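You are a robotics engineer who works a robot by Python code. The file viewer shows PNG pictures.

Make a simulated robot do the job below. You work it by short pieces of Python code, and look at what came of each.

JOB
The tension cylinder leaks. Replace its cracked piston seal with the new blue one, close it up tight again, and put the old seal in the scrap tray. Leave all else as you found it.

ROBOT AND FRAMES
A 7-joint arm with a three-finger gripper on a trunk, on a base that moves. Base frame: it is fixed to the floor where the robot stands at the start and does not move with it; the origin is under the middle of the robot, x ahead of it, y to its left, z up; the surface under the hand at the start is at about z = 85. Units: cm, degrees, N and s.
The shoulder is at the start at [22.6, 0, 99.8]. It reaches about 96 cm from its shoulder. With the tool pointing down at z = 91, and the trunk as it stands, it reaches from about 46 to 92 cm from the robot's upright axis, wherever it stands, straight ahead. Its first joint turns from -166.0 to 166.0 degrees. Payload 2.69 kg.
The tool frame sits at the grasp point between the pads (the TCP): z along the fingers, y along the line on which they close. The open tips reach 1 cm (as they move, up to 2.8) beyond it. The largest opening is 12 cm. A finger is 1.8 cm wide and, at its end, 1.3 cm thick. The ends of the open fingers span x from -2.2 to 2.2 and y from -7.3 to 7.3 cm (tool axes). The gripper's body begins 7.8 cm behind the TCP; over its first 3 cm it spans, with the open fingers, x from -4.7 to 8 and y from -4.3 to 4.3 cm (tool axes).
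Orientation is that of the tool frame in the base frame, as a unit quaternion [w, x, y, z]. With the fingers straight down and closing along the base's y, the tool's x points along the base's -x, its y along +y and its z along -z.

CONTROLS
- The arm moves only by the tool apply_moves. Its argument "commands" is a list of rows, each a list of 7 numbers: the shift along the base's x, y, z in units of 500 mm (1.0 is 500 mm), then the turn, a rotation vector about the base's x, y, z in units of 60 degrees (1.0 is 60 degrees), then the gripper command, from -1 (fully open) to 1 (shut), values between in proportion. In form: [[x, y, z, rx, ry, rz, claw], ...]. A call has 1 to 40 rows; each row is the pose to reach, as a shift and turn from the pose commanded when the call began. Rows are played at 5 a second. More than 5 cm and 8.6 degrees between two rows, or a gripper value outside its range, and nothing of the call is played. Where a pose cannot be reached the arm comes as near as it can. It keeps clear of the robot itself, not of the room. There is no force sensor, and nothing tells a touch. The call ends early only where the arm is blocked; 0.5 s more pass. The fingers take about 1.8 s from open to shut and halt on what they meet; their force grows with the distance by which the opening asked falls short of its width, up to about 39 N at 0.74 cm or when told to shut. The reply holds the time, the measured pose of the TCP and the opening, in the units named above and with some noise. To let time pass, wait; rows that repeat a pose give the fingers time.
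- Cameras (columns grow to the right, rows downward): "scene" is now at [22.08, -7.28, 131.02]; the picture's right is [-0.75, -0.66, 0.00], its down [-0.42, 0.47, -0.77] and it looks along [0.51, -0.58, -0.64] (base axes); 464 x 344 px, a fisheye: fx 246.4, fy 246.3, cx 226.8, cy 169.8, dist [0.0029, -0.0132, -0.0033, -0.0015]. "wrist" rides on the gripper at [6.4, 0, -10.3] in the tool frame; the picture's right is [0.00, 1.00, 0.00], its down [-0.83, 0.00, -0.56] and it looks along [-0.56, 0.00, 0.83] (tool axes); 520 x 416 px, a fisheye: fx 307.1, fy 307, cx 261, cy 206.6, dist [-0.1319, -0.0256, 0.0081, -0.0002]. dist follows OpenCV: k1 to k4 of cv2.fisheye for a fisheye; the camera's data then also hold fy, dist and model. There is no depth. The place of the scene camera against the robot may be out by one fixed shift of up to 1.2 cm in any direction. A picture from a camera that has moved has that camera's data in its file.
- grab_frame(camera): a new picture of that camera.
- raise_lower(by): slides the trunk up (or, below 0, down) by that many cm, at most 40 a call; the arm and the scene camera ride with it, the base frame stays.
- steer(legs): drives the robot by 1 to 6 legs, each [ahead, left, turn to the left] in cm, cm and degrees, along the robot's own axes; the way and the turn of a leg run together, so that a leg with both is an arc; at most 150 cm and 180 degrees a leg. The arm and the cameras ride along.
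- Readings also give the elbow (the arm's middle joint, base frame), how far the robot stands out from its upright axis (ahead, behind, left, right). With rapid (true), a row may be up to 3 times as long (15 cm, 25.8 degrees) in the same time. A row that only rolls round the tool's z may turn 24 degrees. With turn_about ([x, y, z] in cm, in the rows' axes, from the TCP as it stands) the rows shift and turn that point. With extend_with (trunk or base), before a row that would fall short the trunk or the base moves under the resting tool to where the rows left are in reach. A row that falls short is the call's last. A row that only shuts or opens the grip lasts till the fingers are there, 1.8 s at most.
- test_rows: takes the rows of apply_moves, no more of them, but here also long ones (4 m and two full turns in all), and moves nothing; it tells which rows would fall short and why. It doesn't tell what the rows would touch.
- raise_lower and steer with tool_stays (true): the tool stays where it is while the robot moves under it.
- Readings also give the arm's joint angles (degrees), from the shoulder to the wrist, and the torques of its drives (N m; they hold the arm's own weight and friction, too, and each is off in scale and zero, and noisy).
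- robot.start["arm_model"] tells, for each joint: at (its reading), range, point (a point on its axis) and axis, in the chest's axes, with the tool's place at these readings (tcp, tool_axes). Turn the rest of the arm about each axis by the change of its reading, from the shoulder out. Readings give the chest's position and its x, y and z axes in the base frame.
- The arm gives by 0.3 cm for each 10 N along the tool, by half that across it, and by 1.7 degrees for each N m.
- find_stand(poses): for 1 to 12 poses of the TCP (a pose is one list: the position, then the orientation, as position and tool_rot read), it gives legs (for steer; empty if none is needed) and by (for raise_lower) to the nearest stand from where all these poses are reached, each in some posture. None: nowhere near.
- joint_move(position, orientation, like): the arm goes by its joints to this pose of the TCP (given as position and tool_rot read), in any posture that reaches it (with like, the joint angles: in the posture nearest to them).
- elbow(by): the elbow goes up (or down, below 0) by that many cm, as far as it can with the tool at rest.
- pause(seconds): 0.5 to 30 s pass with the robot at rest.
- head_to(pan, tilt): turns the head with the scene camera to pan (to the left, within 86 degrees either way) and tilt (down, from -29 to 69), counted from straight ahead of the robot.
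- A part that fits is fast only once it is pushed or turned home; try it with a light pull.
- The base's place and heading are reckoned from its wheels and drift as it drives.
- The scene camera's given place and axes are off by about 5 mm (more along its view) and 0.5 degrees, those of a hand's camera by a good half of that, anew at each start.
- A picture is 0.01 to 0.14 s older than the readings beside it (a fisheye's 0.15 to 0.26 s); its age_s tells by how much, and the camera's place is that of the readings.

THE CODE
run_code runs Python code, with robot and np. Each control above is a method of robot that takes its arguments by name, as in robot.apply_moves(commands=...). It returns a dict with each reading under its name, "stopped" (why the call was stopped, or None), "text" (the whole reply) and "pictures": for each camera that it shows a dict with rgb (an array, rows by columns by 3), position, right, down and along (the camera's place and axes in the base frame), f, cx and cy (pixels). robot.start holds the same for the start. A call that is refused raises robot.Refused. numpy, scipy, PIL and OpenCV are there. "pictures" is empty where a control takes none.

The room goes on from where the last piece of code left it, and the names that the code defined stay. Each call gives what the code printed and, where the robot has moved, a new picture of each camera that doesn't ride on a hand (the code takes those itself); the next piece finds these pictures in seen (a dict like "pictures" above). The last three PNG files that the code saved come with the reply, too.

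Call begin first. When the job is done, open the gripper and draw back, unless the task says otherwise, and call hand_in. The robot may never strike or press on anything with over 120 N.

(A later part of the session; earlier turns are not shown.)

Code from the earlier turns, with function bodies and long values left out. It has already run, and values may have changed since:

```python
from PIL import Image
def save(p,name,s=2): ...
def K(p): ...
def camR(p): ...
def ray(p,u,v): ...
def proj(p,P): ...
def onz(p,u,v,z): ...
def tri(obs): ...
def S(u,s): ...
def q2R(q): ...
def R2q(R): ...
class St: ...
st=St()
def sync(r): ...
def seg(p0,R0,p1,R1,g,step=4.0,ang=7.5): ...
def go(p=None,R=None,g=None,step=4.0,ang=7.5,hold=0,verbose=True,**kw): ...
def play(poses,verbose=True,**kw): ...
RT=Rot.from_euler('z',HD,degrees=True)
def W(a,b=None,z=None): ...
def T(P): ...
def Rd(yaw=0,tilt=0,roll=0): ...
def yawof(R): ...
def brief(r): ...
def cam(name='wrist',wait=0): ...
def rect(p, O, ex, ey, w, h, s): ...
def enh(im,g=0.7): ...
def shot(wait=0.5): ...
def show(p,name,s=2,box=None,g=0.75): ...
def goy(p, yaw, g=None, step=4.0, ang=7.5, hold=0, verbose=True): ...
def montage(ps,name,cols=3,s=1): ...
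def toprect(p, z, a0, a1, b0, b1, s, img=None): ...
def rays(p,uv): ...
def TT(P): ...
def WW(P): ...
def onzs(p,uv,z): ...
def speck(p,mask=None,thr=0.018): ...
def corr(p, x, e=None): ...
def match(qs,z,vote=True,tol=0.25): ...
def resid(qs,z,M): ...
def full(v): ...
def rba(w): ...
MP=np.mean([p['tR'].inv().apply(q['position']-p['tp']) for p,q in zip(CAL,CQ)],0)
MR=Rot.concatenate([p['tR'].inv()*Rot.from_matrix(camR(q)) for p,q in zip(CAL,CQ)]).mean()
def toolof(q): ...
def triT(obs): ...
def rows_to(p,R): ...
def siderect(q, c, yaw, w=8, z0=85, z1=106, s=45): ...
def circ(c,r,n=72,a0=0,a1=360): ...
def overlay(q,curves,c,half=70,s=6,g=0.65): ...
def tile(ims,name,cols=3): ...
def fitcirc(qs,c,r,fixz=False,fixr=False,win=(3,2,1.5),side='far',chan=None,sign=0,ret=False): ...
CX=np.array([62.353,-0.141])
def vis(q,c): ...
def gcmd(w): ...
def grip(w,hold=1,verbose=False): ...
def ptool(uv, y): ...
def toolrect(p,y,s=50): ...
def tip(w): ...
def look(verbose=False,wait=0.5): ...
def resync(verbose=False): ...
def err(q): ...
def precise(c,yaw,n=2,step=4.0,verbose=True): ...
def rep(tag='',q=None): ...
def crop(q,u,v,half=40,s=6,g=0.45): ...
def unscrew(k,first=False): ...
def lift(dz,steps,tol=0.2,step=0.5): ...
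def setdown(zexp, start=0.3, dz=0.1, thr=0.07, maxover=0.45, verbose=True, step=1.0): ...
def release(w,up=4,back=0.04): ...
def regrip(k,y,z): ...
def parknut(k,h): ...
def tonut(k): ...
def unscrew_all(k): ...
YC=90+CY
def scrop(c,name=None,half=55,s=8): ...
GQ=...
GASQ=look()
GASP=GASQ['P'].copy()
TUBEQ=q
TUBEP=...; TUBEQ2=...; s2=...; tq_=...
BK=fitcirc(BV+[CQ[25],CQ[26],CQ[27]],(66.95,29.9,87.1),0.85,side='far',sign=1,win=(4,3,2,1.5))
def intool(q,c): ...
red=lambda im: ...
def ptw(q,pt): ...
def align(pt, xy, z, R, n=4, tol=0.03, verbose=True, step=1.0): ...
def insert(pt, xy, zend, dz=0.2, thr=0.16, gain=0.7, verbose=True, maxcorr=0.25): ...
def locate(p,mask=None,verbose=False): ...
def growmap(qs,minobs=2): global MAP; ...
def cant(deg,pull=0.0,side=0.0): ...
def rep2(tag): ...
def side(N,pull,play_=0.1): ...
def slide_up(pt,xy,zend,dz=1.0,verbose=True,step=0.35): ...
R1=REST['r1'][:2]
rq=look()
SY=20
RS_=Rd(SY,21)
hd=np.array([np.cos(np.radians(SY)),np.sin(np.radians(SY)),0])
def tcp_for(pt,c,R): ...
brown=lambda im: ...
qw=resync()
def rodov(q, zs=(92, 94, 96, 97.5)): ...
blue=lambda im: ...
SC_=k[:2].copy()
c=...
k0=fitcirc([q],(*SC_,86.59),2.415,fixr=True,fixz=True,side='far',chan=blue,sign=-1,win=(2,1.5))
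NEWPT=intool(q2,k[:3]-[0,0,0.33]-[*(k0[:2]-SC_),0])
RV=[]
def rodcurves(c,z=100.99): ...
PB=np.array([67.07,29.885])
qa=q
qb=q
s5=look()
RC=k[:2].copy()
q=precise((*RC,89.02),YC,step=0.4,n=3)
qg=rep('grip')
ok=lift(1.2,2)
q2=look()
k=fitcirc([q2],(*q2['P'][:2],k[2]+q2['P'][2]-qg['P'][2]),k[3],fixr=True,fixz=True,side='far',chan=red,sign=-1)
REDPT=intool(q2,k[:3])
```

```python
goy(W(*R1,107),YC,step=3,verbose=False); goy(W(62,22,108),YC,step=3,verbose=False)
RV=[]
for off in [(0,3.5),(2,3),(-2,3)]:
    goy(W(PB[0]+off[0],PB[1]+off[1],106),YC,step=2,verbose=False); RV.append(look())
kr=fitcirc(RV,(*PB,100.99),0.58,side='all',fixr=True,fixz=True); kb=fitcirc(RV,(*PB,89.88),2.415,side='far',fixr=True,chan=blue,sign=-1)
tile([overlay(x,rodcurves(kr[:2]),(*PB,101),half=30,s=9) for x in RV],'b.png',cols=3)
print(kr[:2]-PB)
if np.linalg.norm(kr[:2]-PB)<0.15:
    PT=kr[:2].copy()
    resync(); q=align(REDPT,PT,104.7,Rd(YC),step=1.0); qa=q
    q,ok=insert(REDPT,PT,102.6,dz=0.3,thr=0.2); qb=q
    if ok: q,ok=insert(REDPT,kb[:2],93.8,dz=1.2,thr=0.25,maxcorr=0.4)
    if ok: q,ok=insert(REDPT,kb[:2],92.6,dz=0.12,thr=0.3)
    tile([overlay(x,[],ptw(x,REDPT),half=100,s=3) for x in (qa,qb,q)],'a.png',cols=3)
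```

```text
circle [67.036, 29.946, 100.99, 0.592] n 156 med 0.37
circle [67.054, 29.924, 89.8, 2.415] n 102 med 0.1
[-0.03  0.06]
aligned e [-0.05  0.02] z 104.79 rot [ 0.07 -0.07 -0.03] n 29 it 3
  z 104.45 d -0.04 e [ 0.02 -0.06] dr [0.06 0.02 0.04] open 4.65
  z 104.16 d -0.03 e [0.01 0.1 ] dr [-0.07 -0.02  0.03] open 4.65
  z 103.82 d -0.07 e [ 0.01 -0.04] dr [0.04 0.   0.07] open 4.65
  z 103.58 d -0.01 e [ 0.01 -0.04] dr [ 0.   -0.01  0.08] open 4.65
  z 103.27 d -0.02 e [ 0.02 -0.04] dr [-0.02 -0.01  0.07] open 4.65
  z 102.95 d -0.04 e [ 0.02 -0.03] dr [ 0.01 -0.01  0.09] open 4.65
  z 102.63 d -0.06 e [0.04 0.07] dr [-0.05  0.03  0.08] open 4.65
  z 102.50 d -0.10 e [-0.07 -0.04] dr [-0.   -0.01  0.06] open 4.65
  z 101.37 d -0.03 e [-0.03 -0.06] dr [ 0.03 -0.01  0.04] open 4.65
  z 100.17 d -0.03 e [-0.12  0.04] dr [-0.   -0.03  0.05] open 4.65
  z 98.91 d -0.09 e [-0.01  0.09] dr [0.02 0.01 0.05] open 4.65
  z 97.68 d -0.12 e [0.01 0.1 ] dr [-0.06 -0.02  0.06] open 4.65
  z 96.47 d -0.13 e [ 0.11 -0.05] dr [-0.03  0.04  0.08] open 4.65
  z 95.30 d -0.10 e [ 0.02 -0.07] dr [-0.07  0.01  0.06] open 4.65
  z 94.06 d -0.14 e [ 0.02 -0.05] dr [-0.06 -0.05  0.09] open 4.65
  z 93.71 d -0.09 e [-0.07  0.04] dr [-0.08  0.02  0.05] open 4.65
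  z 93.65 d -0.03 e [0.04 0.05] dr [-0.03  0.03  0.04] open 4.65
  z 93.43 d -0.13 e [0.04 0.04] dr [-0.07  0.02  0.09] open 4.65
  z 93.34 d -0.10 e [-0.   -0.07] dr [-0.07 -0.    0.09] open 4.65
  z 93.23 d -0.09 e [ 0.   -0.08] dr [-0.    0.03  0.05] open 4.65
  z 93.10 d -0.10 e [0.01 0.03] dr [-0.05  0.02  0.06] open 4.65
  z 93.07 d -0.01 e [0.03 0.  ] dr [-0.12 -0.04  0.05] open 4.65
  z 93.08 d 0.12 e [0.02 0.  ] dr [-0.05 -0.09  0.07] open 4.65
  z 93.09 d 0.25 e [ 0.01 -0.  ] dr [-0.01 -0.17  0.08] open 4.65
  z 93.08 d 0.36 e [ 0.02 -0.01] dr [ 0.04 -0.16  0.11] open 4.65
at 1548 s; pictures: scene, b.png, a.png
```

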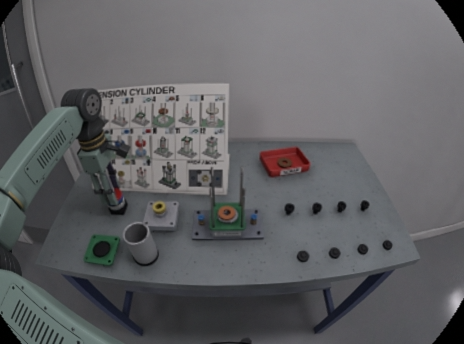

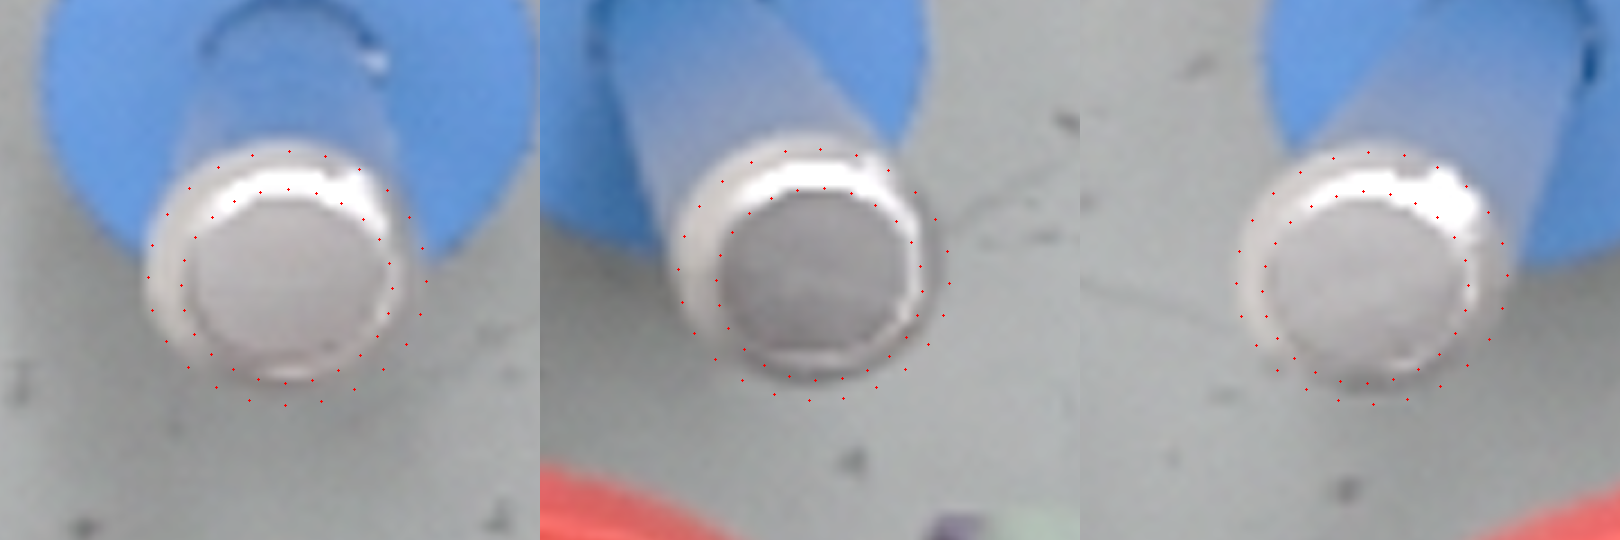

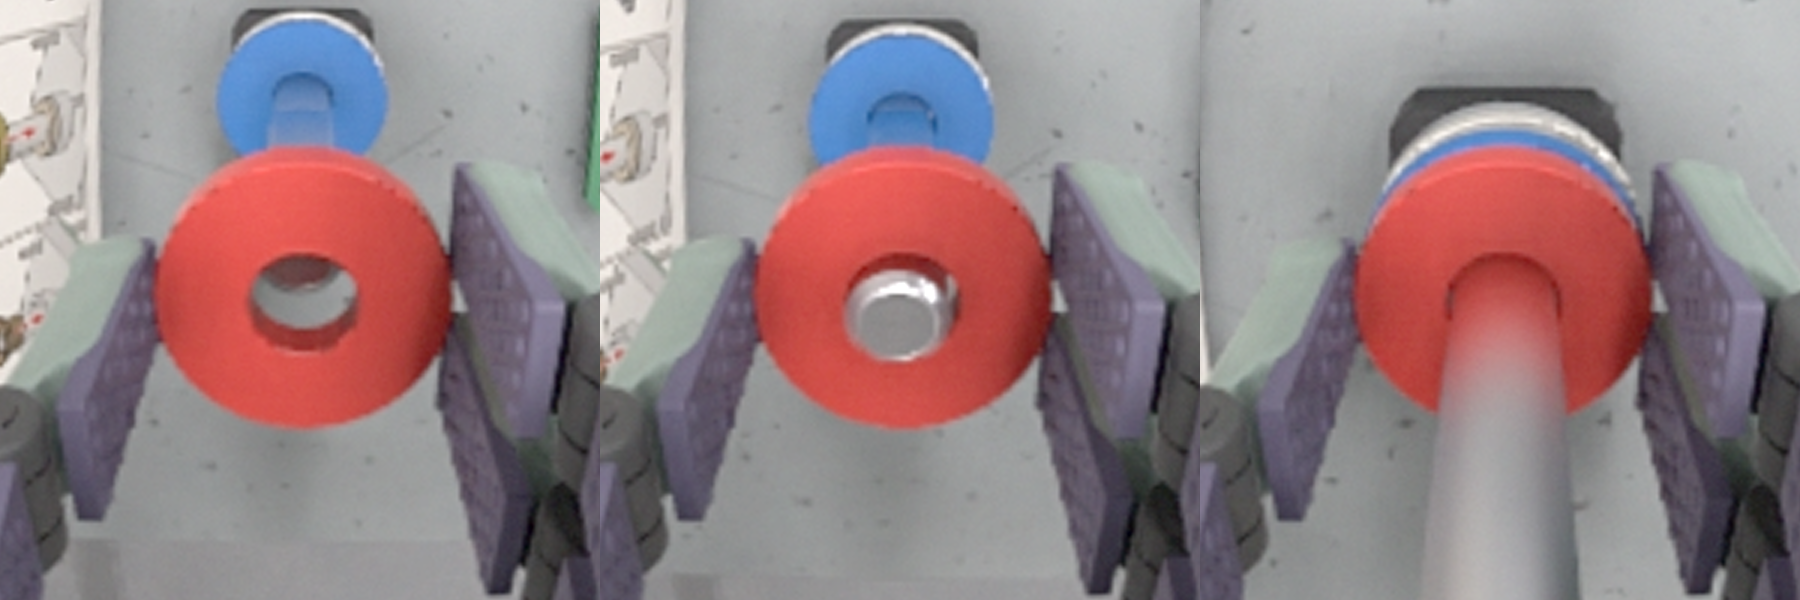

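```python
c=TT(st.p)
go(W(c[0],c[1],92.4),step=0.2,verbose=False); q0=rep('press')
go(W(c[0],c[1],93.15),step=0.3,verbose=False); q1=rep('ease')
go(W(c[0],c[1],94.0),step=0.2,verbose=False); q2=rep('pull')
tile([crop(x,261,150,half=100,s=3,g=0.8) for x in (q0,q1,q2)],'a.png'); scrop((*BK[:2],89),'b.png',half=30,s=12)
```

```text
press P [67.04 29.86 93.07] d [ 0.11 -0.06  0.67] dr [-0.   -0.45  0.03] open 4.65 tq [-1.06, 16.3, -4.6, -0.31, 0.15, 0.81, 0.05] n 45
ease P [66.99 29.84 93.07] d [ 0.06 -0.08 -0.08] dr [ 0.02 -0.19  0.07] open 4.65 tq [-1.04, 23.72, -11.09, -1.11, -0.29, 0.63, 0.04] n 44
pull P [67.05 29.84 93.86] d [ 0.12 -0.08 -0.14] dr [-0.02  0.05  0.07] open 4.65 tq [0.02, 25.31, -13.38, -1.03, 0.1, -0.01, -0.01] n 38
at 1552 s; pictures: scene, a.png, b.png
```

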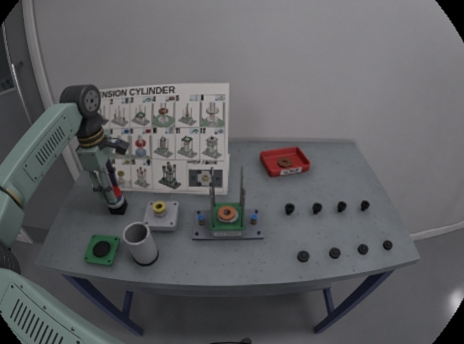

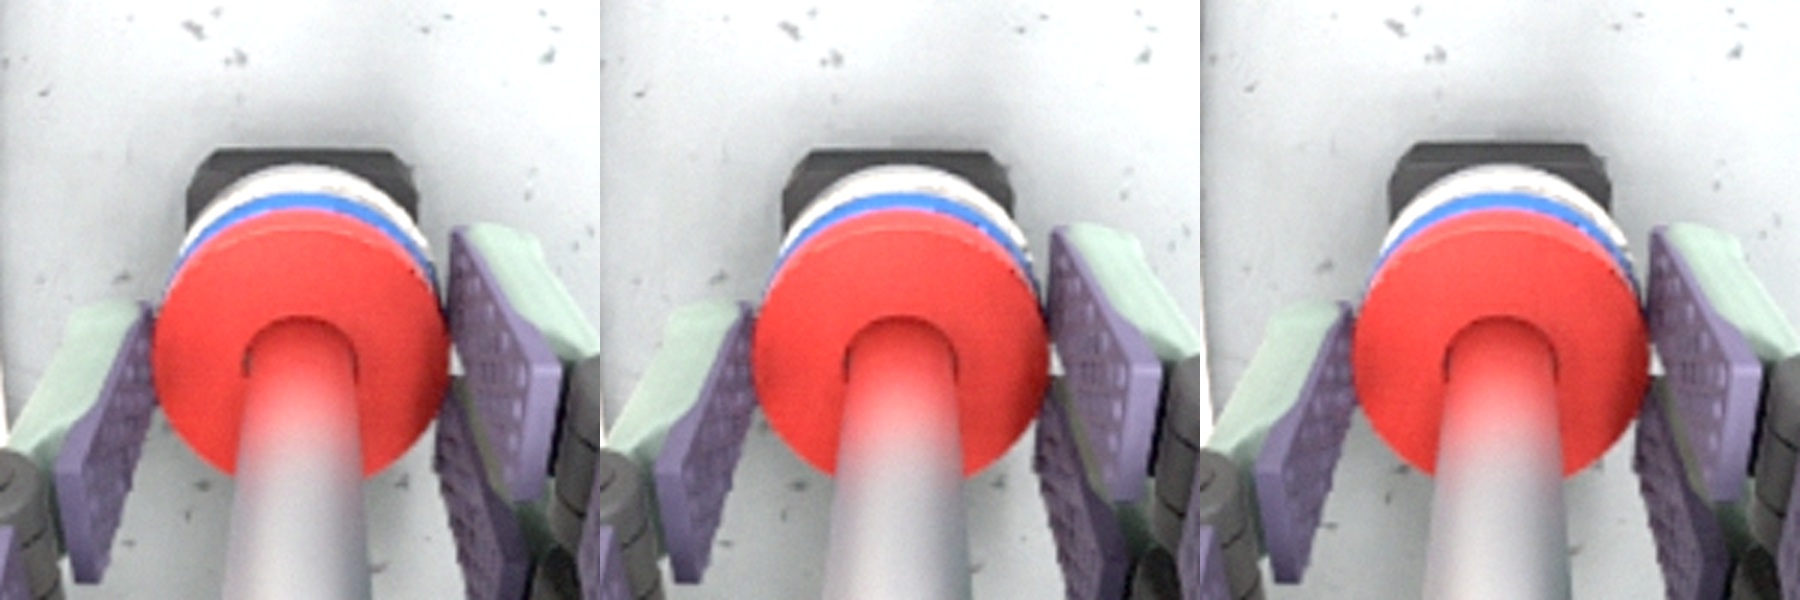

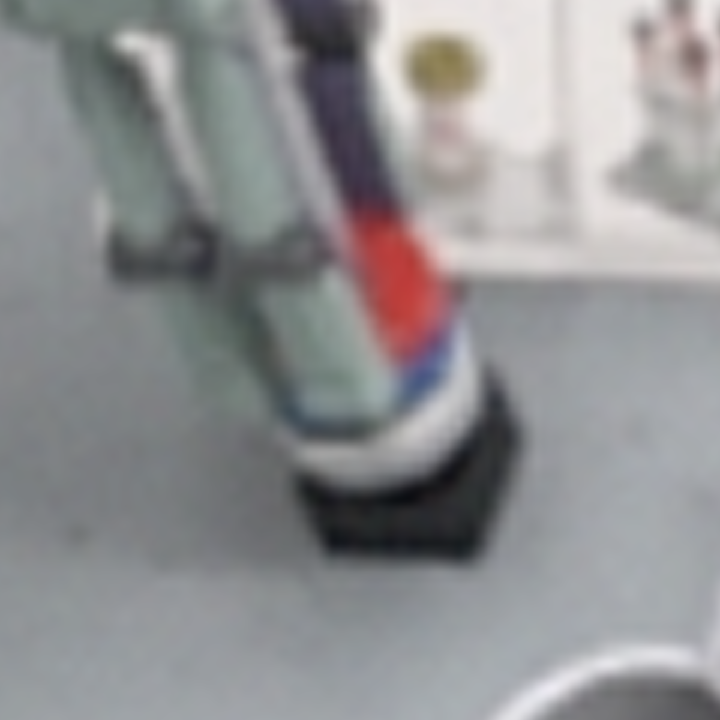

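```python
go(W(c[0],c[1],93.1),step=0.2,verbose=False); grip(5.8); goy(W(*PB,108),YC,step=1.5,verbose=False); pv=resync()
kb=fitcirc([pv],(*PB,90.85),2.35,side='far',fixr=True,fixz=True,chan=red,sign=-1)
BVs=[]
for y in [90,45,0]:
    cc=np.array([*CX,105.5])+3*np.array([np.cos(np.radians(y)),np.sin(np.radians(y)),0])
    goy(W(cc+[0,0,2 if y==90 else 0]),y,verbose=False); goy(W(cc),y,verbose=False); BVs.append(look())
org=lambda im:im[...,0]-im[...,2]
ko=fitcirc(BVs,(*CX,90.0),1.9,side='all',chan=org,sign=-1,fixz=True); kh=fitcirc(BVs,(*CX,90.0),0.87,side='all',fixz=True)
tile([overlay(x,[circ(ko[:3],ko[3],36),circ(kh[:3],kh[3],24)],(*CX,90),half=45,s=6) for x in BVs],'a.png',cols=3)
```

```text
circle [67.068, 29.944, 90.85, 2.35] n 34 med 0.13
circle [62.398, 0.021, 90.0, 1.983] n 180 med 0.12
circle [62.409, -0.09, 90.0, 0.819] n 153 med 0.28
at 1564 s; pictures: scene, a.png
```

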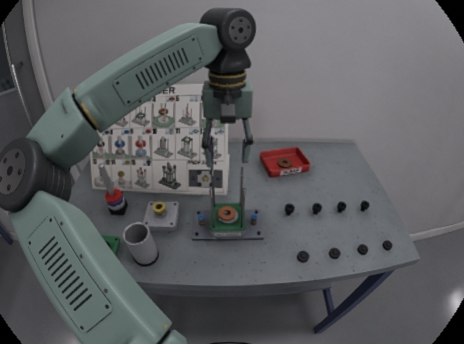

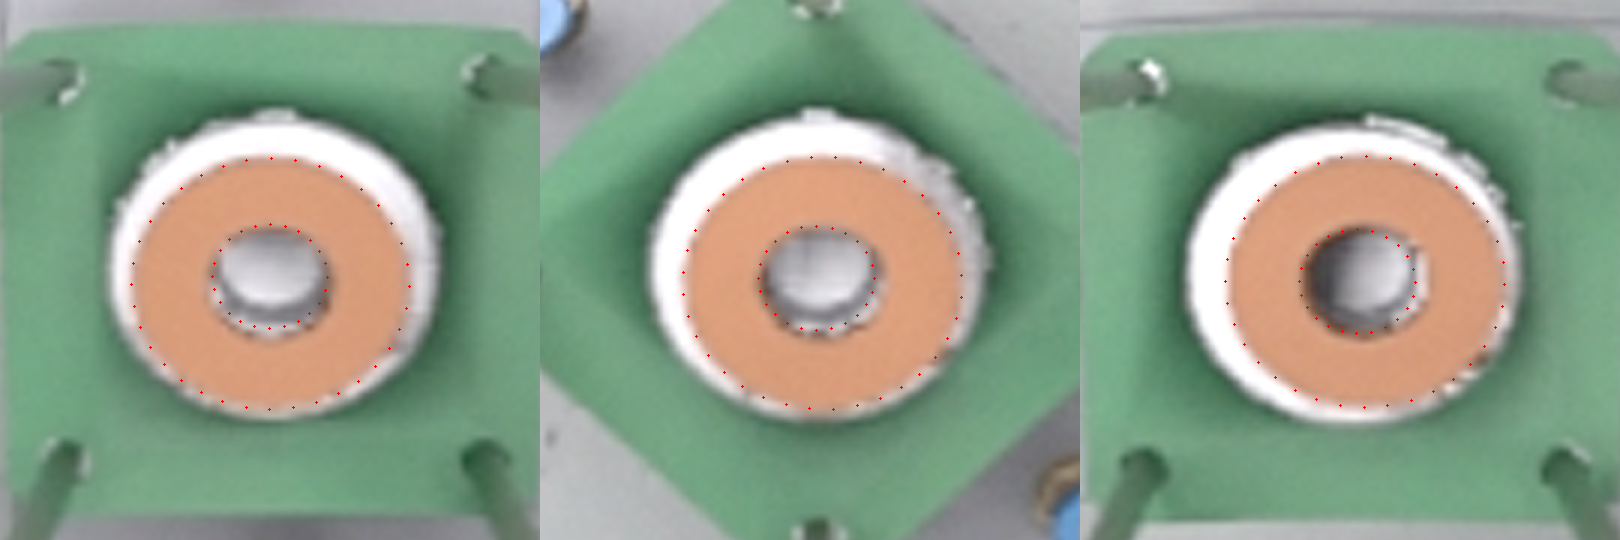

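```python
PB=kb[:2].copy()
goy(W(63,3,108),YC,verbose=False); grip(2.8); goy(W(*PB,107),YC,verbose=False)
precise((PB[0]+0.03,PB[1],102.5),YC,step=1.5); q=precise((PB[0]+0.03,PB[1],99.6),YC,step=1,n=3)
grip(0); qg=rep('grip'); ZPG=qg['P'][2]
q,ok=slide_up(np.array([0,0.03,13.0]),PB,102.6,dz=1.0)
hz=ZPG-90.84
k=fitcirc([q],(*q['P'][:2],q['P'][2]-hz),2.35,fixz=True,fixr=True,side='all',chan=red,sign=-1); t1=intool(q,k[:3]); print(t1)
goy(W(*PB,106),YC,step=1.5,verbose=False); goy(W(62.3,12,113.5),YC,step=1.5,verbose=False); goy(W(*CX,114),YC,step=1.5,verbose=False)
q=resync(); k=fitcirc([q],(*q['P'][:2],q['P'][2]-hz),2.35,fixz=True,fixr=True,side='all',chan=red,sign=-1); t2=intool(q,k[:3]); print(t2)
Image.fromarray(overlay(q,[circ(k[:3],k[3],36)],k[:3],half=90,s=4)).save('a.png')
```

```text
at [ 67.14  29.97 102.46] off [ 0.04  0.03 -0.04] rot [ 0.14 -0.08 -0.01] n 43 j [-78, 108, 75, 83, 74, 106, 80]
at [67.08 29.93 99.55] off [-0.01 -0.01 -0.05] rot [ 0.11 -0.13 -0.04] n 51 j [-79, 106, 77, 86, 75, 104, 79]
grip P [67.09 29.93 99.55] d [-0.01 -0.02 -0.05] dr [ 0.09 -0.12 -0.01] open 1.5 tq [-0.49, 22.8, -10.86, -1.5, 0.04, 0.04, 0.04] n 61
  z 100.56 d -0.04 e [ 0.07 -0.02] dr [ 0.07 -0.06 -0.03] open 1.5 tq2 25.22
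  z 101.66 d 0.06 e [ 0.05 -0.08] dr [ 0.13 -0.05 -0.03] open 1.5 tq2 25.29
  z 102.61 d 0.01 e [-0.07  0.05] dr [ 0.05 -0.08 -0.02] open 1.5 tq2 25.13
circle [66.991, 29.87, 93.896, 2.35] n 39 med 0.32
[0.12 0.04 8.71]
circle [62.469, -0.287, 105.299, 2.35] n 39 med 0.21
[0.12 0.03 8.71]
at 1593 s; pictures: scene, a.png
```

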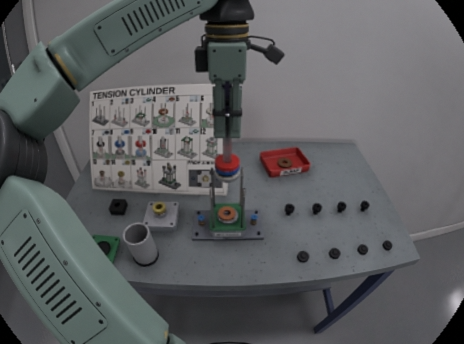

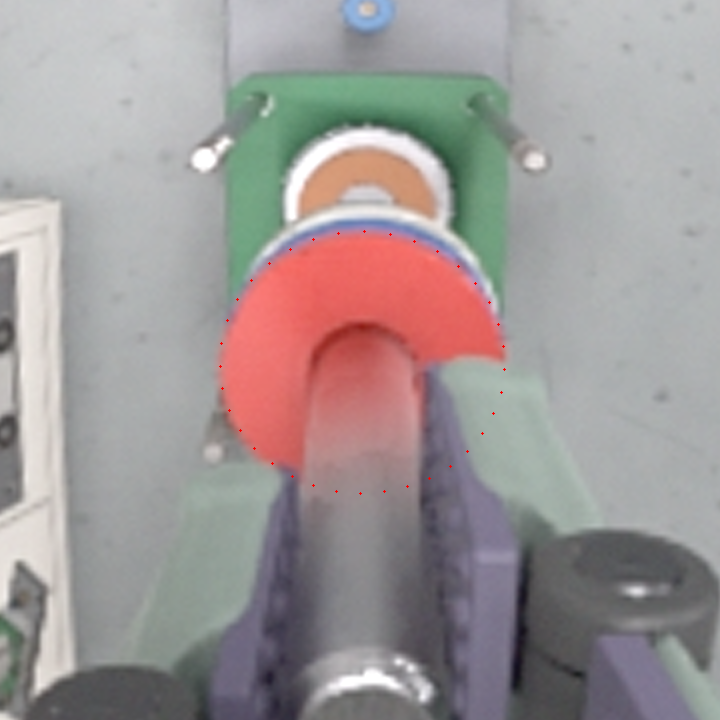

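```python
def redoff(q,hz):
    k=fitcirc([q],(*q['P'][:2],q['P'][2]-hz-0.82),2.36,fixz=True,fixr=True,side='near',chan=red,sign=-1); return intool(q,k[:3])
print(redoff(q,hz),redoff(qg,hz),'true at grip',intool(qg,(*PB,90.0)))
o=redoff(q,hz)-redoff(qg,hz)+intool(qg,(*PB,90.0)); print(o)
STUB=np.array([o[0]*1.3,0.035,13.6])
ZH=ZPG+2.9   # TCP height with the piston home
goy(W(*CX,ZH+5),YC,step=1.2,verbose=False)
BU=np.array([62.385,-0.03])
q=align(STUB,BU,ZH+2.1,Rd(YC),step=0.8)
q,ok=insert(STUB,BU,ZH+1.0,dz=0.2,thr=0.16)
scrop((*CX,91),'b.png',half=30,s=12); show(q,'a.png',2)
```

```text
circle [62.455, -0.126, 104.479, 2.36] n 23 med 0.09
circle [67.061, 29.979, 90.02, 2.36] n 23 med 0.08
[-0.04  0.05  9.53] [-0.04  0.05  9.53] true at grip [-0.    0.04  9.55]
circle [62.455, -0.126, 104.479, 2.36] n 23 med 0.09
circle [67.061, 29.979, 90.02, 2.36] n 23 med 0.08
[0.   0.04 9.55]
aligned e [-0.02 -0.01] z 104.48 rot [ 0.1  -0.05 -0.01] n 83 it 1
  z 104.27 d -0.02 e [-0.   -0.01] dr [ 0.03 -0.02 -0.01] open 1.5
  z 104.08 d -0.01 e [-0.08 -0.01] dr [-0.02 -0.02 -0.  ] open 1.5
  z 104.03 d 0.15 e [ 0.03 -0.07] dr [ 0.11 -0.01 -0.01] open 1.5
  z 103.75 d 0.07 e [-0.04  0.02] dr [ 0.03 -0.02 -0.02] open 1.5
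  z 103.54 d 0.05 e [ 0.01 -0.09] dr [ 0.04 -0.06 -0.02] open 1.5
  z 103.52 d 0.07 e [0.03 0.02] dr [ 0.01 -0.05 -0.02] open 1.5
at 1605 s; pictures: scene, b.png, a.png
```

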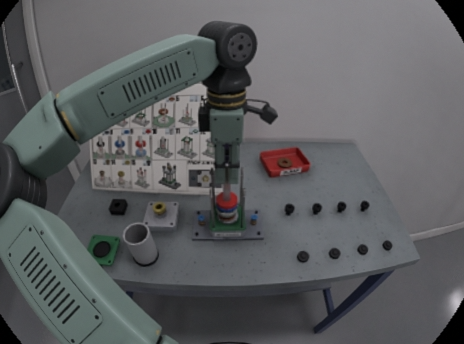

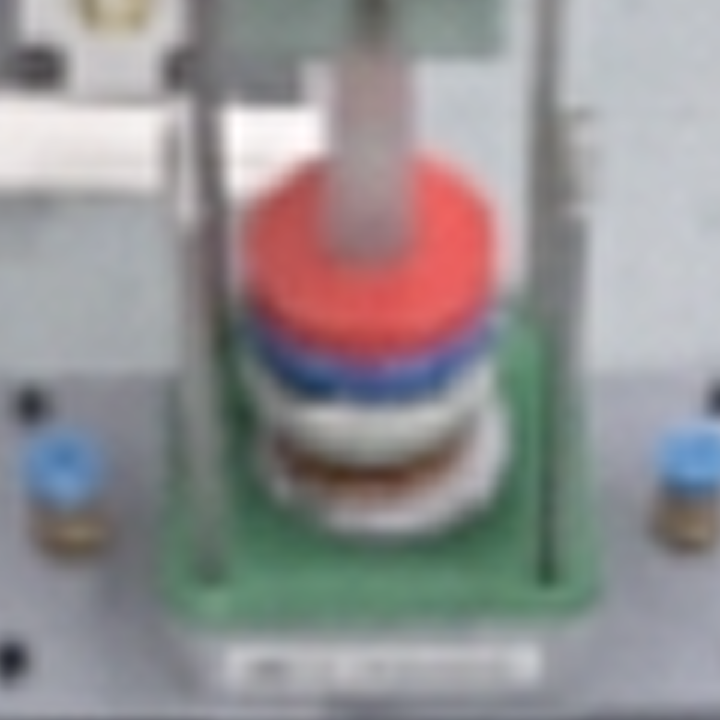

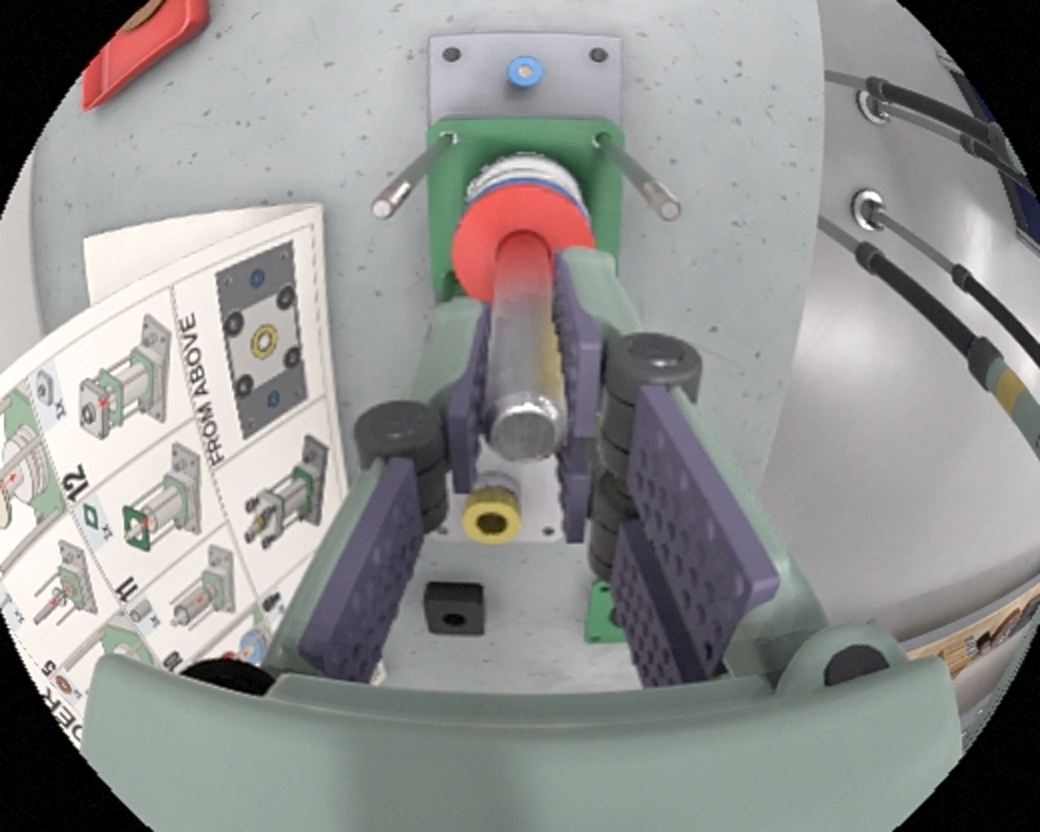

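```python
q=align(STUB,CX+[-0.02,-0.07],ZH+0.95,Rd(YC),step=0.2,n=3,tol=0.04)
q=align(STUB,CX,ZH+0.95,Rd(YC),step=0.2,n=3,tol=0.04)
q,ok=insert(STUB,CX,ZH-0.4,dz=0.15,thr=0.25)
print(ZH,q['P']); scrop((*CX,91),'b.png',half=30,s=12)
```

```text
aligned e [ 0.01 -0.01] z 103.38 rot [ 0.28 -0.1  -0.02] n 84 it 0
aligned e [-0.03  0.01] z 103.37 rot [-0.17 -0.07 -0.02] n 86 it 2
  z 103.24 d 0.02 e [-0.01  0.01] dr [-0.09  0.02 -0.  ] open 1.5
  z 103.11 d 0.05 e [-0.    0.04] dr [-0.1   0.02 -0.02] open 1.5
  z 103.03 d 0.12 e [-0.04  0.12] dr [0.18 0.07 0.  ] open 1.5
  z 102.78 d 0.01 e [-0.    0.02] dr [0.26 0.09 0.02] open 1.5
  z 102.66 d 0.04 e [-0.08  0.02] dr [0.28 0.09 0.  ] open 1.5
  z 102.61 d 0.14 e [ 0.01 -0.03] dr [0.34 0.17 0.01] open 1.5
  z 102.45 d 0.13 e [-0.03  0.06] dr [ 0.32  0.05 -0.  ] open 1.5
  z 102.44 d 0.27 e [-0.03  0.03] dr [0.34 0.27 0.  ] open 1.5
102.44946714126897 [ 62.4   -0.15 102.44]
at 1620 s; pictures: scene, b.png
```

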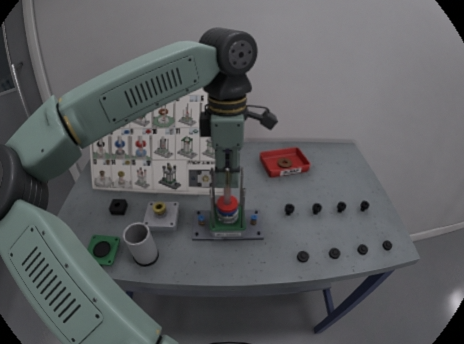

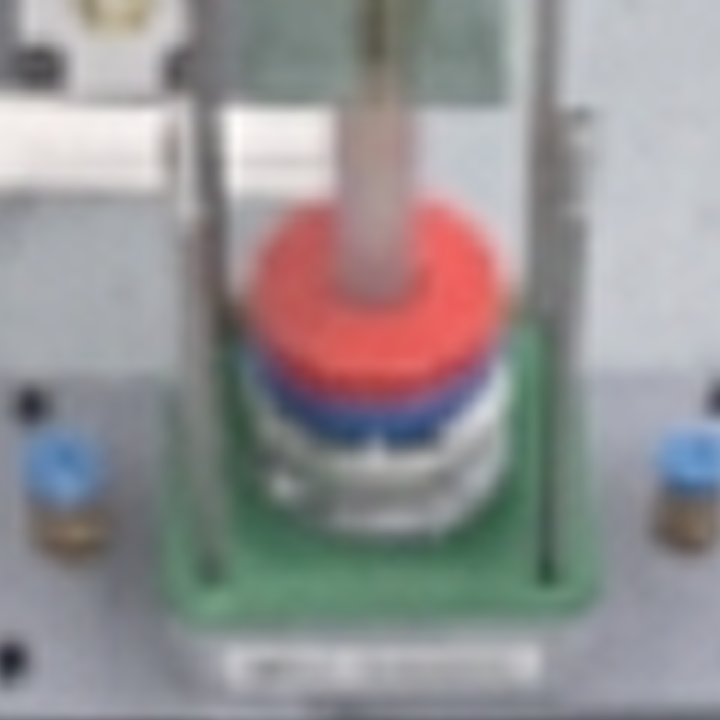

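```python
go(st.p+[0,0,0.2],verbose=False); grip(2.8); grip(5.8); goy(W(*CX,109),YC,step=1.5,verbose=False); resync()
TV=[]
for y in [135,90,45]:
    cc=np.array([*CX,109])+1*np.array([np.cos(np.radians(y)),np.sin(np.radians(y)),0])
    goy(W(cc),y,verbose=False); TV.append(look())
kr=fitcirc(TV,(*CX,103.89),0.58,side='all',fixr=True,fixz=True); kb=fitcirc(TV,(*CX,93.75),2.36,side='far',fixr=True,chan=red,sign=-1)
goy(W(61,-13,109),YC,verbose=False); grip(12)
go(W(62.3,-11,99),Rd(90,22),verbose=False); go(W(62.3,-7.8,92.5),Rd(90,28),verbose=False); s6=look(True)
Image.fromarray(np.hstack([siderect(x,CX+[0,-2.4],90,w=3.5,z0=87.5,z1=96,s=110) for x in (s2,s6)])).save('a.png')
go(W(62.3,-12,100),Rd(90,22),verbose=False); st.yaw=90; goy(W(61,-13,109),YC,verbose=False)
```

```text
circle [62.362, -0.157, 103.89, 0.58] n 143 med 0.34
circle [62.371, -0.175, 93.74, 2.36] n 100 med 0.13
loc n 65 e [ 0.06  0.08 -0.03  0.04 -0.02 -0.03] tool [62.34 -7.6  92.35] minus cmd [ 0.04  0.2  -0.15]
at 1638 s; pictures: scene, a.png
```

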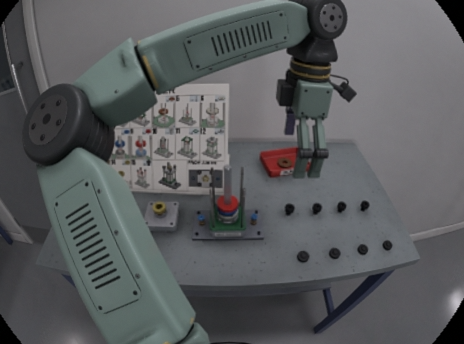

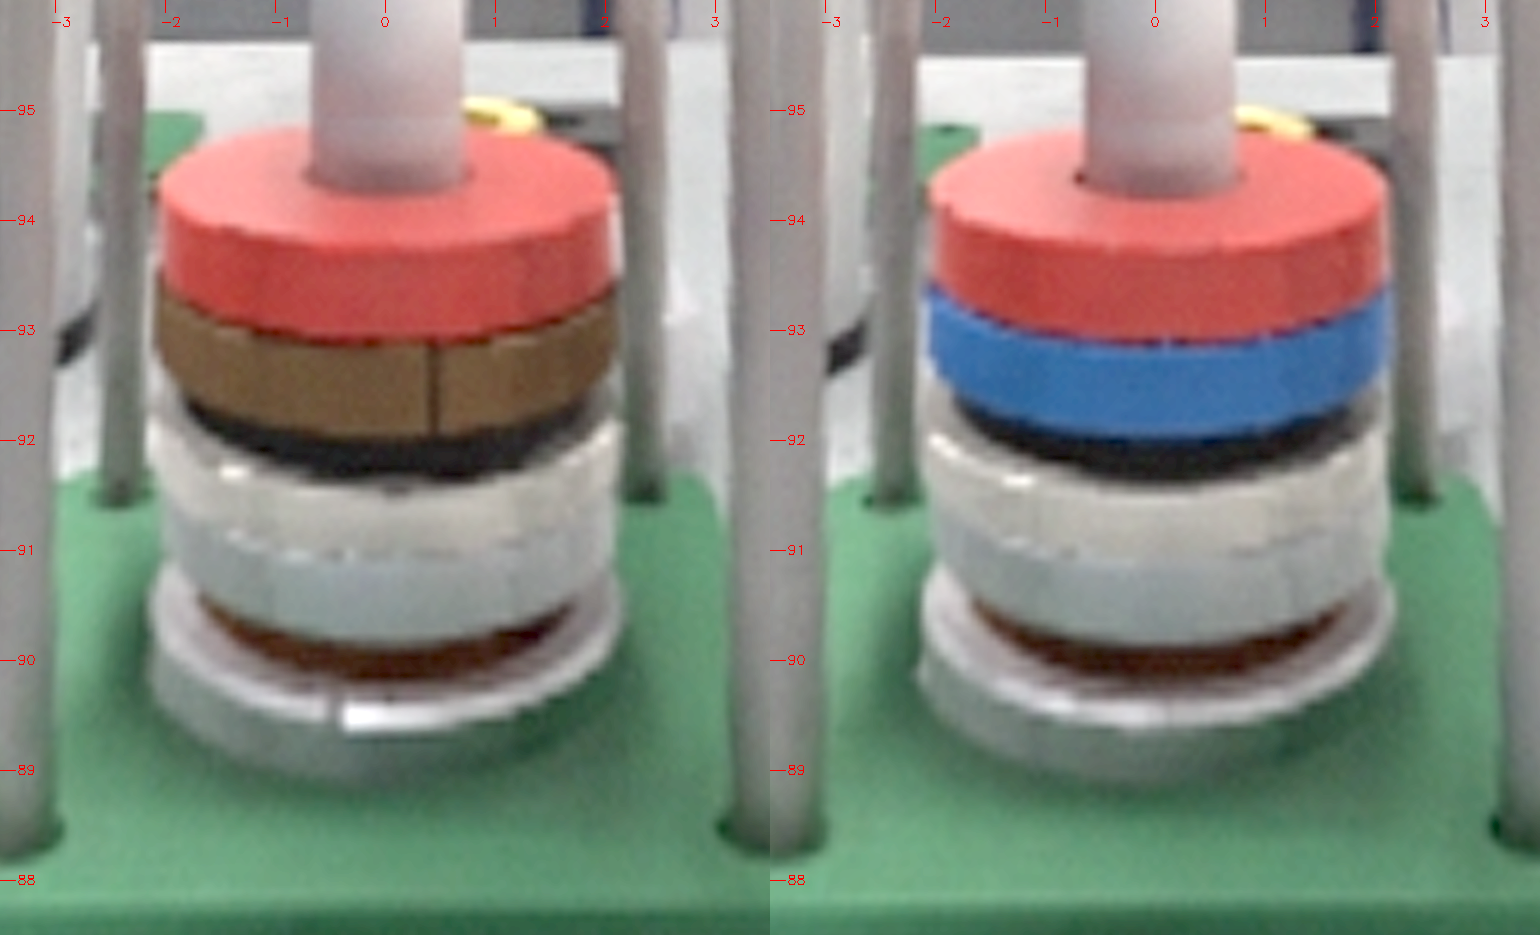

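```python
grip(6.9); goy(W(58,14,109),YC,verbose=False); goy(W(*TUBEP[:2],100),YC,step=2,verbose=False); tv=resync()
ZTOP=TUBEP[2]-(97.06-96.9)
kt=fitcirc([tv,tq_],(*TUBEP[:2],ZTOP),2.87,side='far'); 
precise((*TUBEP[:2],97.5),YC,step=1); q=precise((*TUBEP[:2],TUBEP[2]+0.05),YC,step=0.6,n=3)
grip(5.2); qg=rep('grip'); ZTG=qg['P'][2]
ok=lift(2,2); q2=look()
def toolcam(p):
    q=dict(p); q['position']=WW(np.array([0,0,100.]))+Rd(0).apply(MP); q['right'],q['down'],q['along']=(Rd(0)*MR).as_matrix().T; q['P']=np.array([0,0,100.]); q['R']=Rd(0); return q
ims=[]
for x,dz in ((TUBEQ,0.16),(TUBEQ2,0.16),(q2,ZTG-ZTOP)):
    t=toolcam(x); kk=fitcirc([t],(0,0,100-dz),2.87,side='far',fixz=True); kb_=fitcirc([t],(0,0,100-dz-8.05),2.87,side='near',fixz=True,fixr=True); print(intool(t,kk[:3]),intool(t,kb_[:3]))
    ims.append(overlay(t,[circ(kk[:3],kk[3],48),circ(kb_[:3],kb_[3],48)],(0,0,97),half=100,s=3))
tile(ims,'a.png')
```

```text
circle [53.218, 18.92, 93.306, 2.957] n 78 med 0.12
at [53.29 18.64 97.52] off [ 0.02 -0.05  0.02] rot [0.25 0.04 0.11] n 76 j [-97, 105, 68, 123, 65, 100, 58]
at [53.22 18.64 93.96] off [-0.04 -0.05 -0.05] rot [ 0.27 -0.08  0.1 ] n 51 j [-97, 102, 72, 126, 70, 97, 57]
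grip P [53.22 18.63 93.97] d [-0.05 -0.06 -0.04] dr [ 0.25 -0.05  0.15] open 5.74 tq [-0.39, 16.91, -9.76, -1.97, 0.03, 0.09, 0.12] n 50
 lift 1.00 d [ 0.04  0.04 -0.02] dr [ 0.24 -0.03  0.12] open 5.74 n 57
 lift 2.00 d [-0.06  0.04  0.07] dr [0.27 0.04 0.13] open 5.74 n 60
circle [0.048, 0.04, 99.84, 2.875] n 31 med 0.17
circle [-0.002, 0.043, 91.79, 2.87] n 21 med 0.12
[-0.05  0.04  0.16] [0.   0.04 8.21]
circle [0.043, 0.042, 99.84, 2.885] n 35 med 0.11
circle [-0.011, 0.054, 91.79, 2.87] n 21 med 0.1
[-0.04  0.04  0.16] [0.01 0.05 8.21]
circle [0.092, 0.039, 99.827, 2.888] n 36 med 0.15
circle [0.011, 0.035, 91.777, 2.87] n 21 med 0.09
[-0.09  0.04  0.17] [-0.01  0.04  8.22]
at 1656 s; pictures: scene, a.png
```

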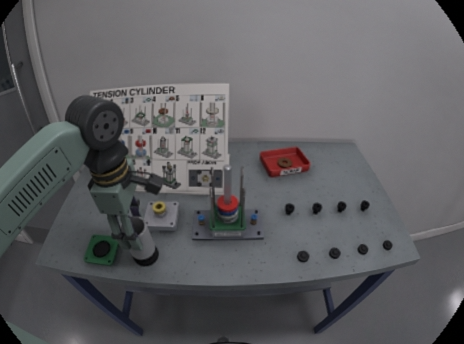

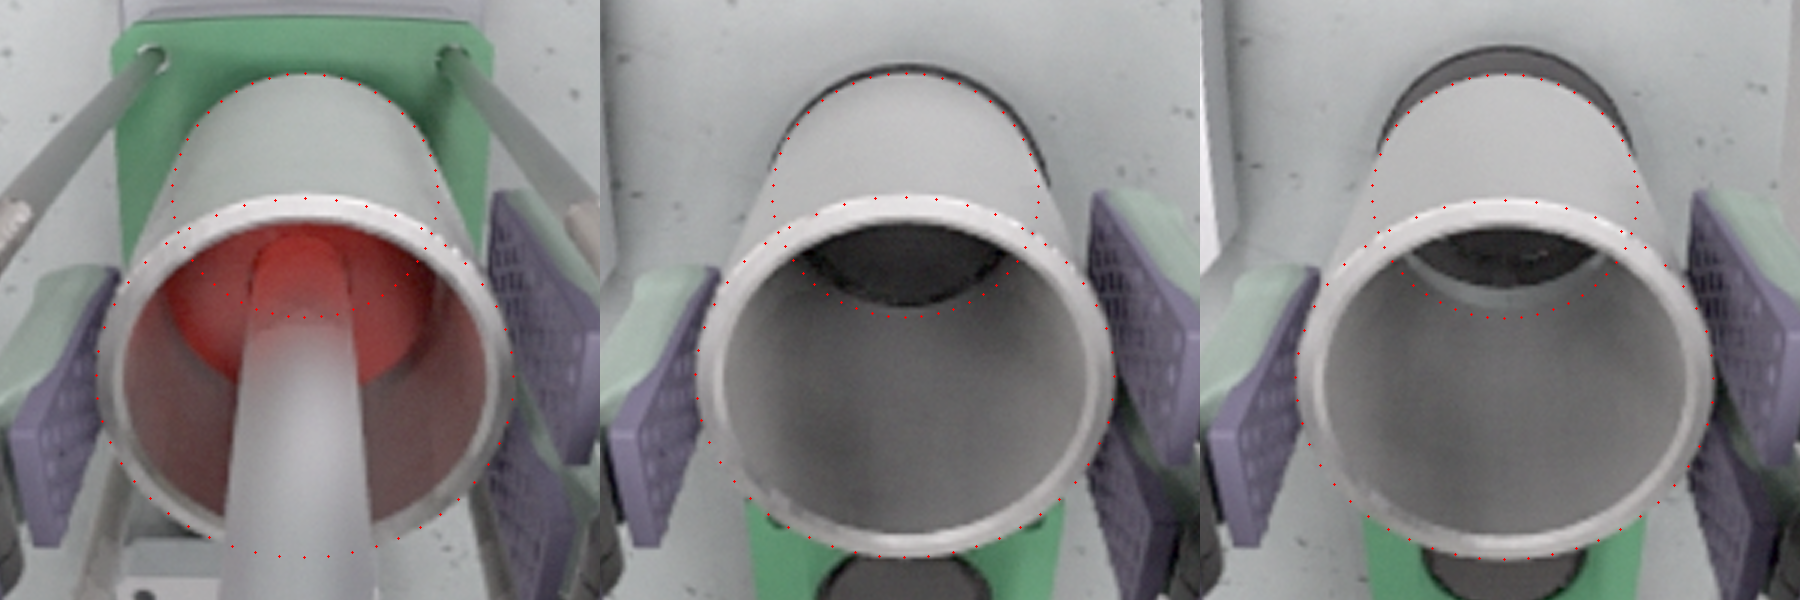

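```python
TUBEPT=np.array([-0.01,0.04,8.22])
goy(W(*TUBEP[:2],107),YC,step=2,verbose=False); goy(W(60,11,113.8),YC,step=2,verbose=False); goy(W(*CX,113.8),YC,step=2,verbose=False); resync()
goy(W(*CX,105),YC,step=1.2,verbose=False)
q=align(TUBEPT,CX+[0.01,-0.02],102.5,Rd(YC),step=0.8)
q,ok=insert(TUBEPT,CX+[0.01,-0.02],100.2,dz=0.2,thr=0.2,gain=0.5)
if ok: q,ok=insert(TUBEPT,CX,98.0,dz=0.45,thr=0.25,gain=0.5)
if ok: q,ok=insert(TUBEPT,CX,96.7,dz=0.15,thr=0.25,gain=0.5)
scrop((*CX,93),'b.png',half=35,s=10); show(q,'a.png',2)
```

```text
aligned e [-0.02 -0.05] z 102.47 rot [-0.14 -0.04  0.08] n 76 it 3
  z 102.26 d -0.01 e [ 0.01 -0.06] dr [-0.01  0.05 -0.  ] open 5.74
  z 102.05 d -0.02 e [ 0.01 -0.07] dr [0.01 0.03 0.01] open 5.74
  z 101.91 d 0.04 e [ 0.03 -0.07] dr [ 0.02  0.03 -0.01] open 5.74
  z 101.63 d -0.03 e [-0.06  0.04] dr [-0.    0.02 -0.01] open 5.74
  z 101.41 d -0.06 e [-0.04 -0.01] dr [-0.01  0.08  0.01] open 5.74
  z 101.21 d -0.05 e [-0.03 -0.  ] dr [-0.02  0.04 -0.01] open 5.74
  z 101.04 d -0.03 e [-0.02  0.  ] dr [ 0.04  0.02 -0.  ] open 5.74
  z 100.86 d -0.00 e [-0.02 -0.  ] dr [ 0.01  0.03 -0.01] open 5.74
  z 100.65 d -0.01 e [-0.02 -0.01] dr [ 0.02 -0.   -0.01] open 5.74
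  z 100.40 d -0.06 e [ 0.06 -0.  ] dr [ 0.04  0.05 -0.  ] open 5.74
  z 100.24 d -0.02 e [0.06 0.  ] dr [-0.03  0.01 -0.01] open 5.74
  z 100.17 d -0.03 e [0.03 0.01] dr [-0.01  0.04 -0.01] open 5.74
  z 99.74 d -0.01 e [ 0.04 -0.  ] dr [-0.02  0.04 -0.02] open 5.74
  z 99.35 d 0.05 e [-0.04 -0.01] dr [ 0.03  0.06 -0.02] open 5.74
  z 98.90 d 0.05 e [-0.04 -0.01] dr [ 0.06  0.02 -0.01] open 5.74
  z 98.38 d -0.02 e [-0.01 -0.07] dr [ 0.01  0.05 -0.01] open 5.74
  z 97.95 d -0.05 e [ 0.   -0.02] dr [ 0.05  0.06 -0.02] open 5.74
  z 97.80 d -0.05 e [0.01 0.08] dr [-0.    0.08 -0.01] open 5.74
  z 97.71 d 0.01 e [0.02 0.07] dr [ 0.03  0.03 -0.  ] open 5.74
  z 97.55 d -0.00 e [-0.06 -0.03] dr [-0.02  0.04 -0.02] open 5.74
  z 97.40 d 0.00 e [ 0.04 -0.03] dr [ 0.11  0.04 -0.01] open 5.74
  z 97.24 d -0.01 e [-0.05 -0.02] dr [ 0.09  0.   -0.02] open 5.74
  z 97.09 d -0.01 e [ 0.01 -0.01] dr [-0.01 -0.01 -0.01] open 5.74
  z 97.08 d 0.13 e [ 0.01 -0.04] dr [ 0.12 -0.02 -0.03] open 5.74
  z 97.08 d 0.28 e [ 0.01 -0.04] dr [-0.09 -0.04 -0.02] open 5.74
at 1701 s; pictures: scene, b.png, a.png
```

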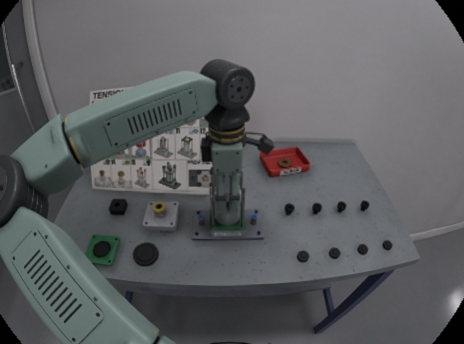

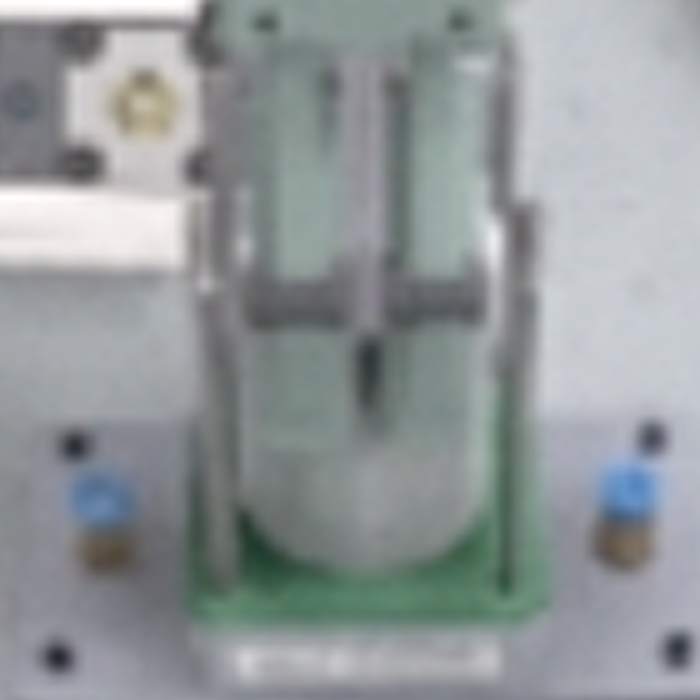

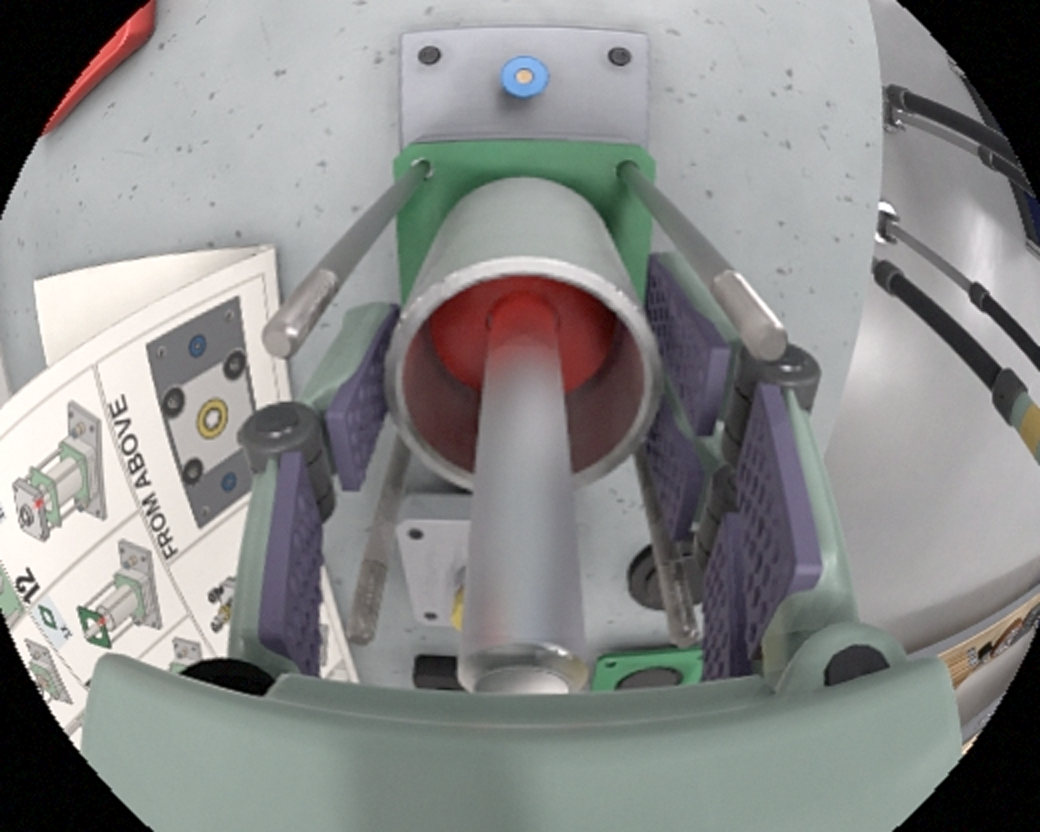

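```python
go(st.p+[0,0,0.25],verbose=False); grip(6.9); goy(W(*CX,109),YC,step=1.5,verbose=False); resync()
grip(9.2); goy(W(55,27,107),YC,verbose=False); goy(W(*GASP[:2],93),YC,step=2,verbose=False)
precise((*GASP[:2],89.5),YC,step=1); q=precise((*GASP[:2],87.8),YC,step=0.5,n=3)
grip(7.6); qg=rep('grip'); ok=lift(2.4,2); q2=look()
def holes(p,dz,r,chan=None,sign=0,side='all',tag=''):
    t=toolcam(p); ks=[]
    import io,contextlib
    for sa,sb in [(-1,-1),(-1,1),(1,-1),(1,1)]:
        with contextlib.redirect_stdout(io.StringIO()): ks.append(fitcirc([t],(3.2*sa,3.2*sb,100-dz),r,fixz=True,side=side,chan=chan,sign=sign,win=(4,3,2,1.5)))
    ks=np.array(ks); c=ks[:,:2].mean(0); N=np.array([(-1,-1),(-1,1),(1,-1),(1,1)])*3.2; D=ks[:,:2]-c
    ang=np.degrees(np.arctan2((N[:,0]*D[:,1]-N[:,1]*D[:,0]).sum(),(N*D).sum())); sc=(N*D).sum()/(N*N).sum()
    print(tag,'centre in tool',intool(t,(*c,100-dz)),'yaw %.2f scale %.4f'%(ang,sc),'r',ks[:,3],'res',np.round(D-N*sc,2).tolist())
    return t,ks,intool(t,(*c,100-dz)),ang
grn=lambda im:im[...,1]-im[...,0]
ims=[]
for x in (GQ,GASQ,q2):
    t,ks,GC,GA=holes(x,98.79-97.28,0.36,chan=grn,sign=1)
    ims.append(overlay(t,[circ(k[:3],k[3],12) for k in ks],(0,0,98.5),half=115,s=3))
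tile(ims,'a.png')
```

```text
at [53.03 30.25 89.52] off [0.02 0.01 0.02] rot [ 0.08 -0.05  0.07] n 77 j [-104, 100, 80, 116, 77, 94, 76]
at [52.96 30.22 87.75] off [-0.05 -0.02 -0.05] rot [ 0.11 -0.1   0.09] n 57 j [-104, 98, 82, 116, 79, 93, 76]
grip P [53.06 30.23 87.77] d [ 0.05 -0.01 -0.03] dr [ 0.09 -0.1   0.07] open 8.22 tq [-0.3, 19.17, -11.24, -0.71, 0.13, -0.07, 0.07] n 61
 lift 1.20 d [ 0.07  0.02 -0.07] dr [ 0.09 -0.03  0.09] open 8.22 n 66
 lift 2.40 d [ 0.06  0.1  -0.12] dr [ 0.1  -0.09  0.08] open 8.22 n 80
 centre in tool [-0.05 -0.03  1.51] yaw 0.31 scale 1.0124 r [0.37 0.36 0.37 0.36] res [[0.01, 0.02], [-0.03, -0.01], [0.07, -0.0], [-0.05, -0.01]]
 centre in tool [-0.06 -0.03  1.51] yaw 0.36 scale 1.0117 r [0.37 0.36 0.37 0.36] res [[0.02, 0.01], [-0.02, 0.0], [0.08, -0.01], [-0.07, -0.0]]
 centre in tool [0.01 0.   1.51] yaw -0.42 scale 1.0001 r [0.35 0.36 0.35 0.35] res [[-0.02, 0.02], [0.02, 0.01], [-0.04, -0.01], [0.05, -0.02]]
at 1723 s; pictures: scene
```

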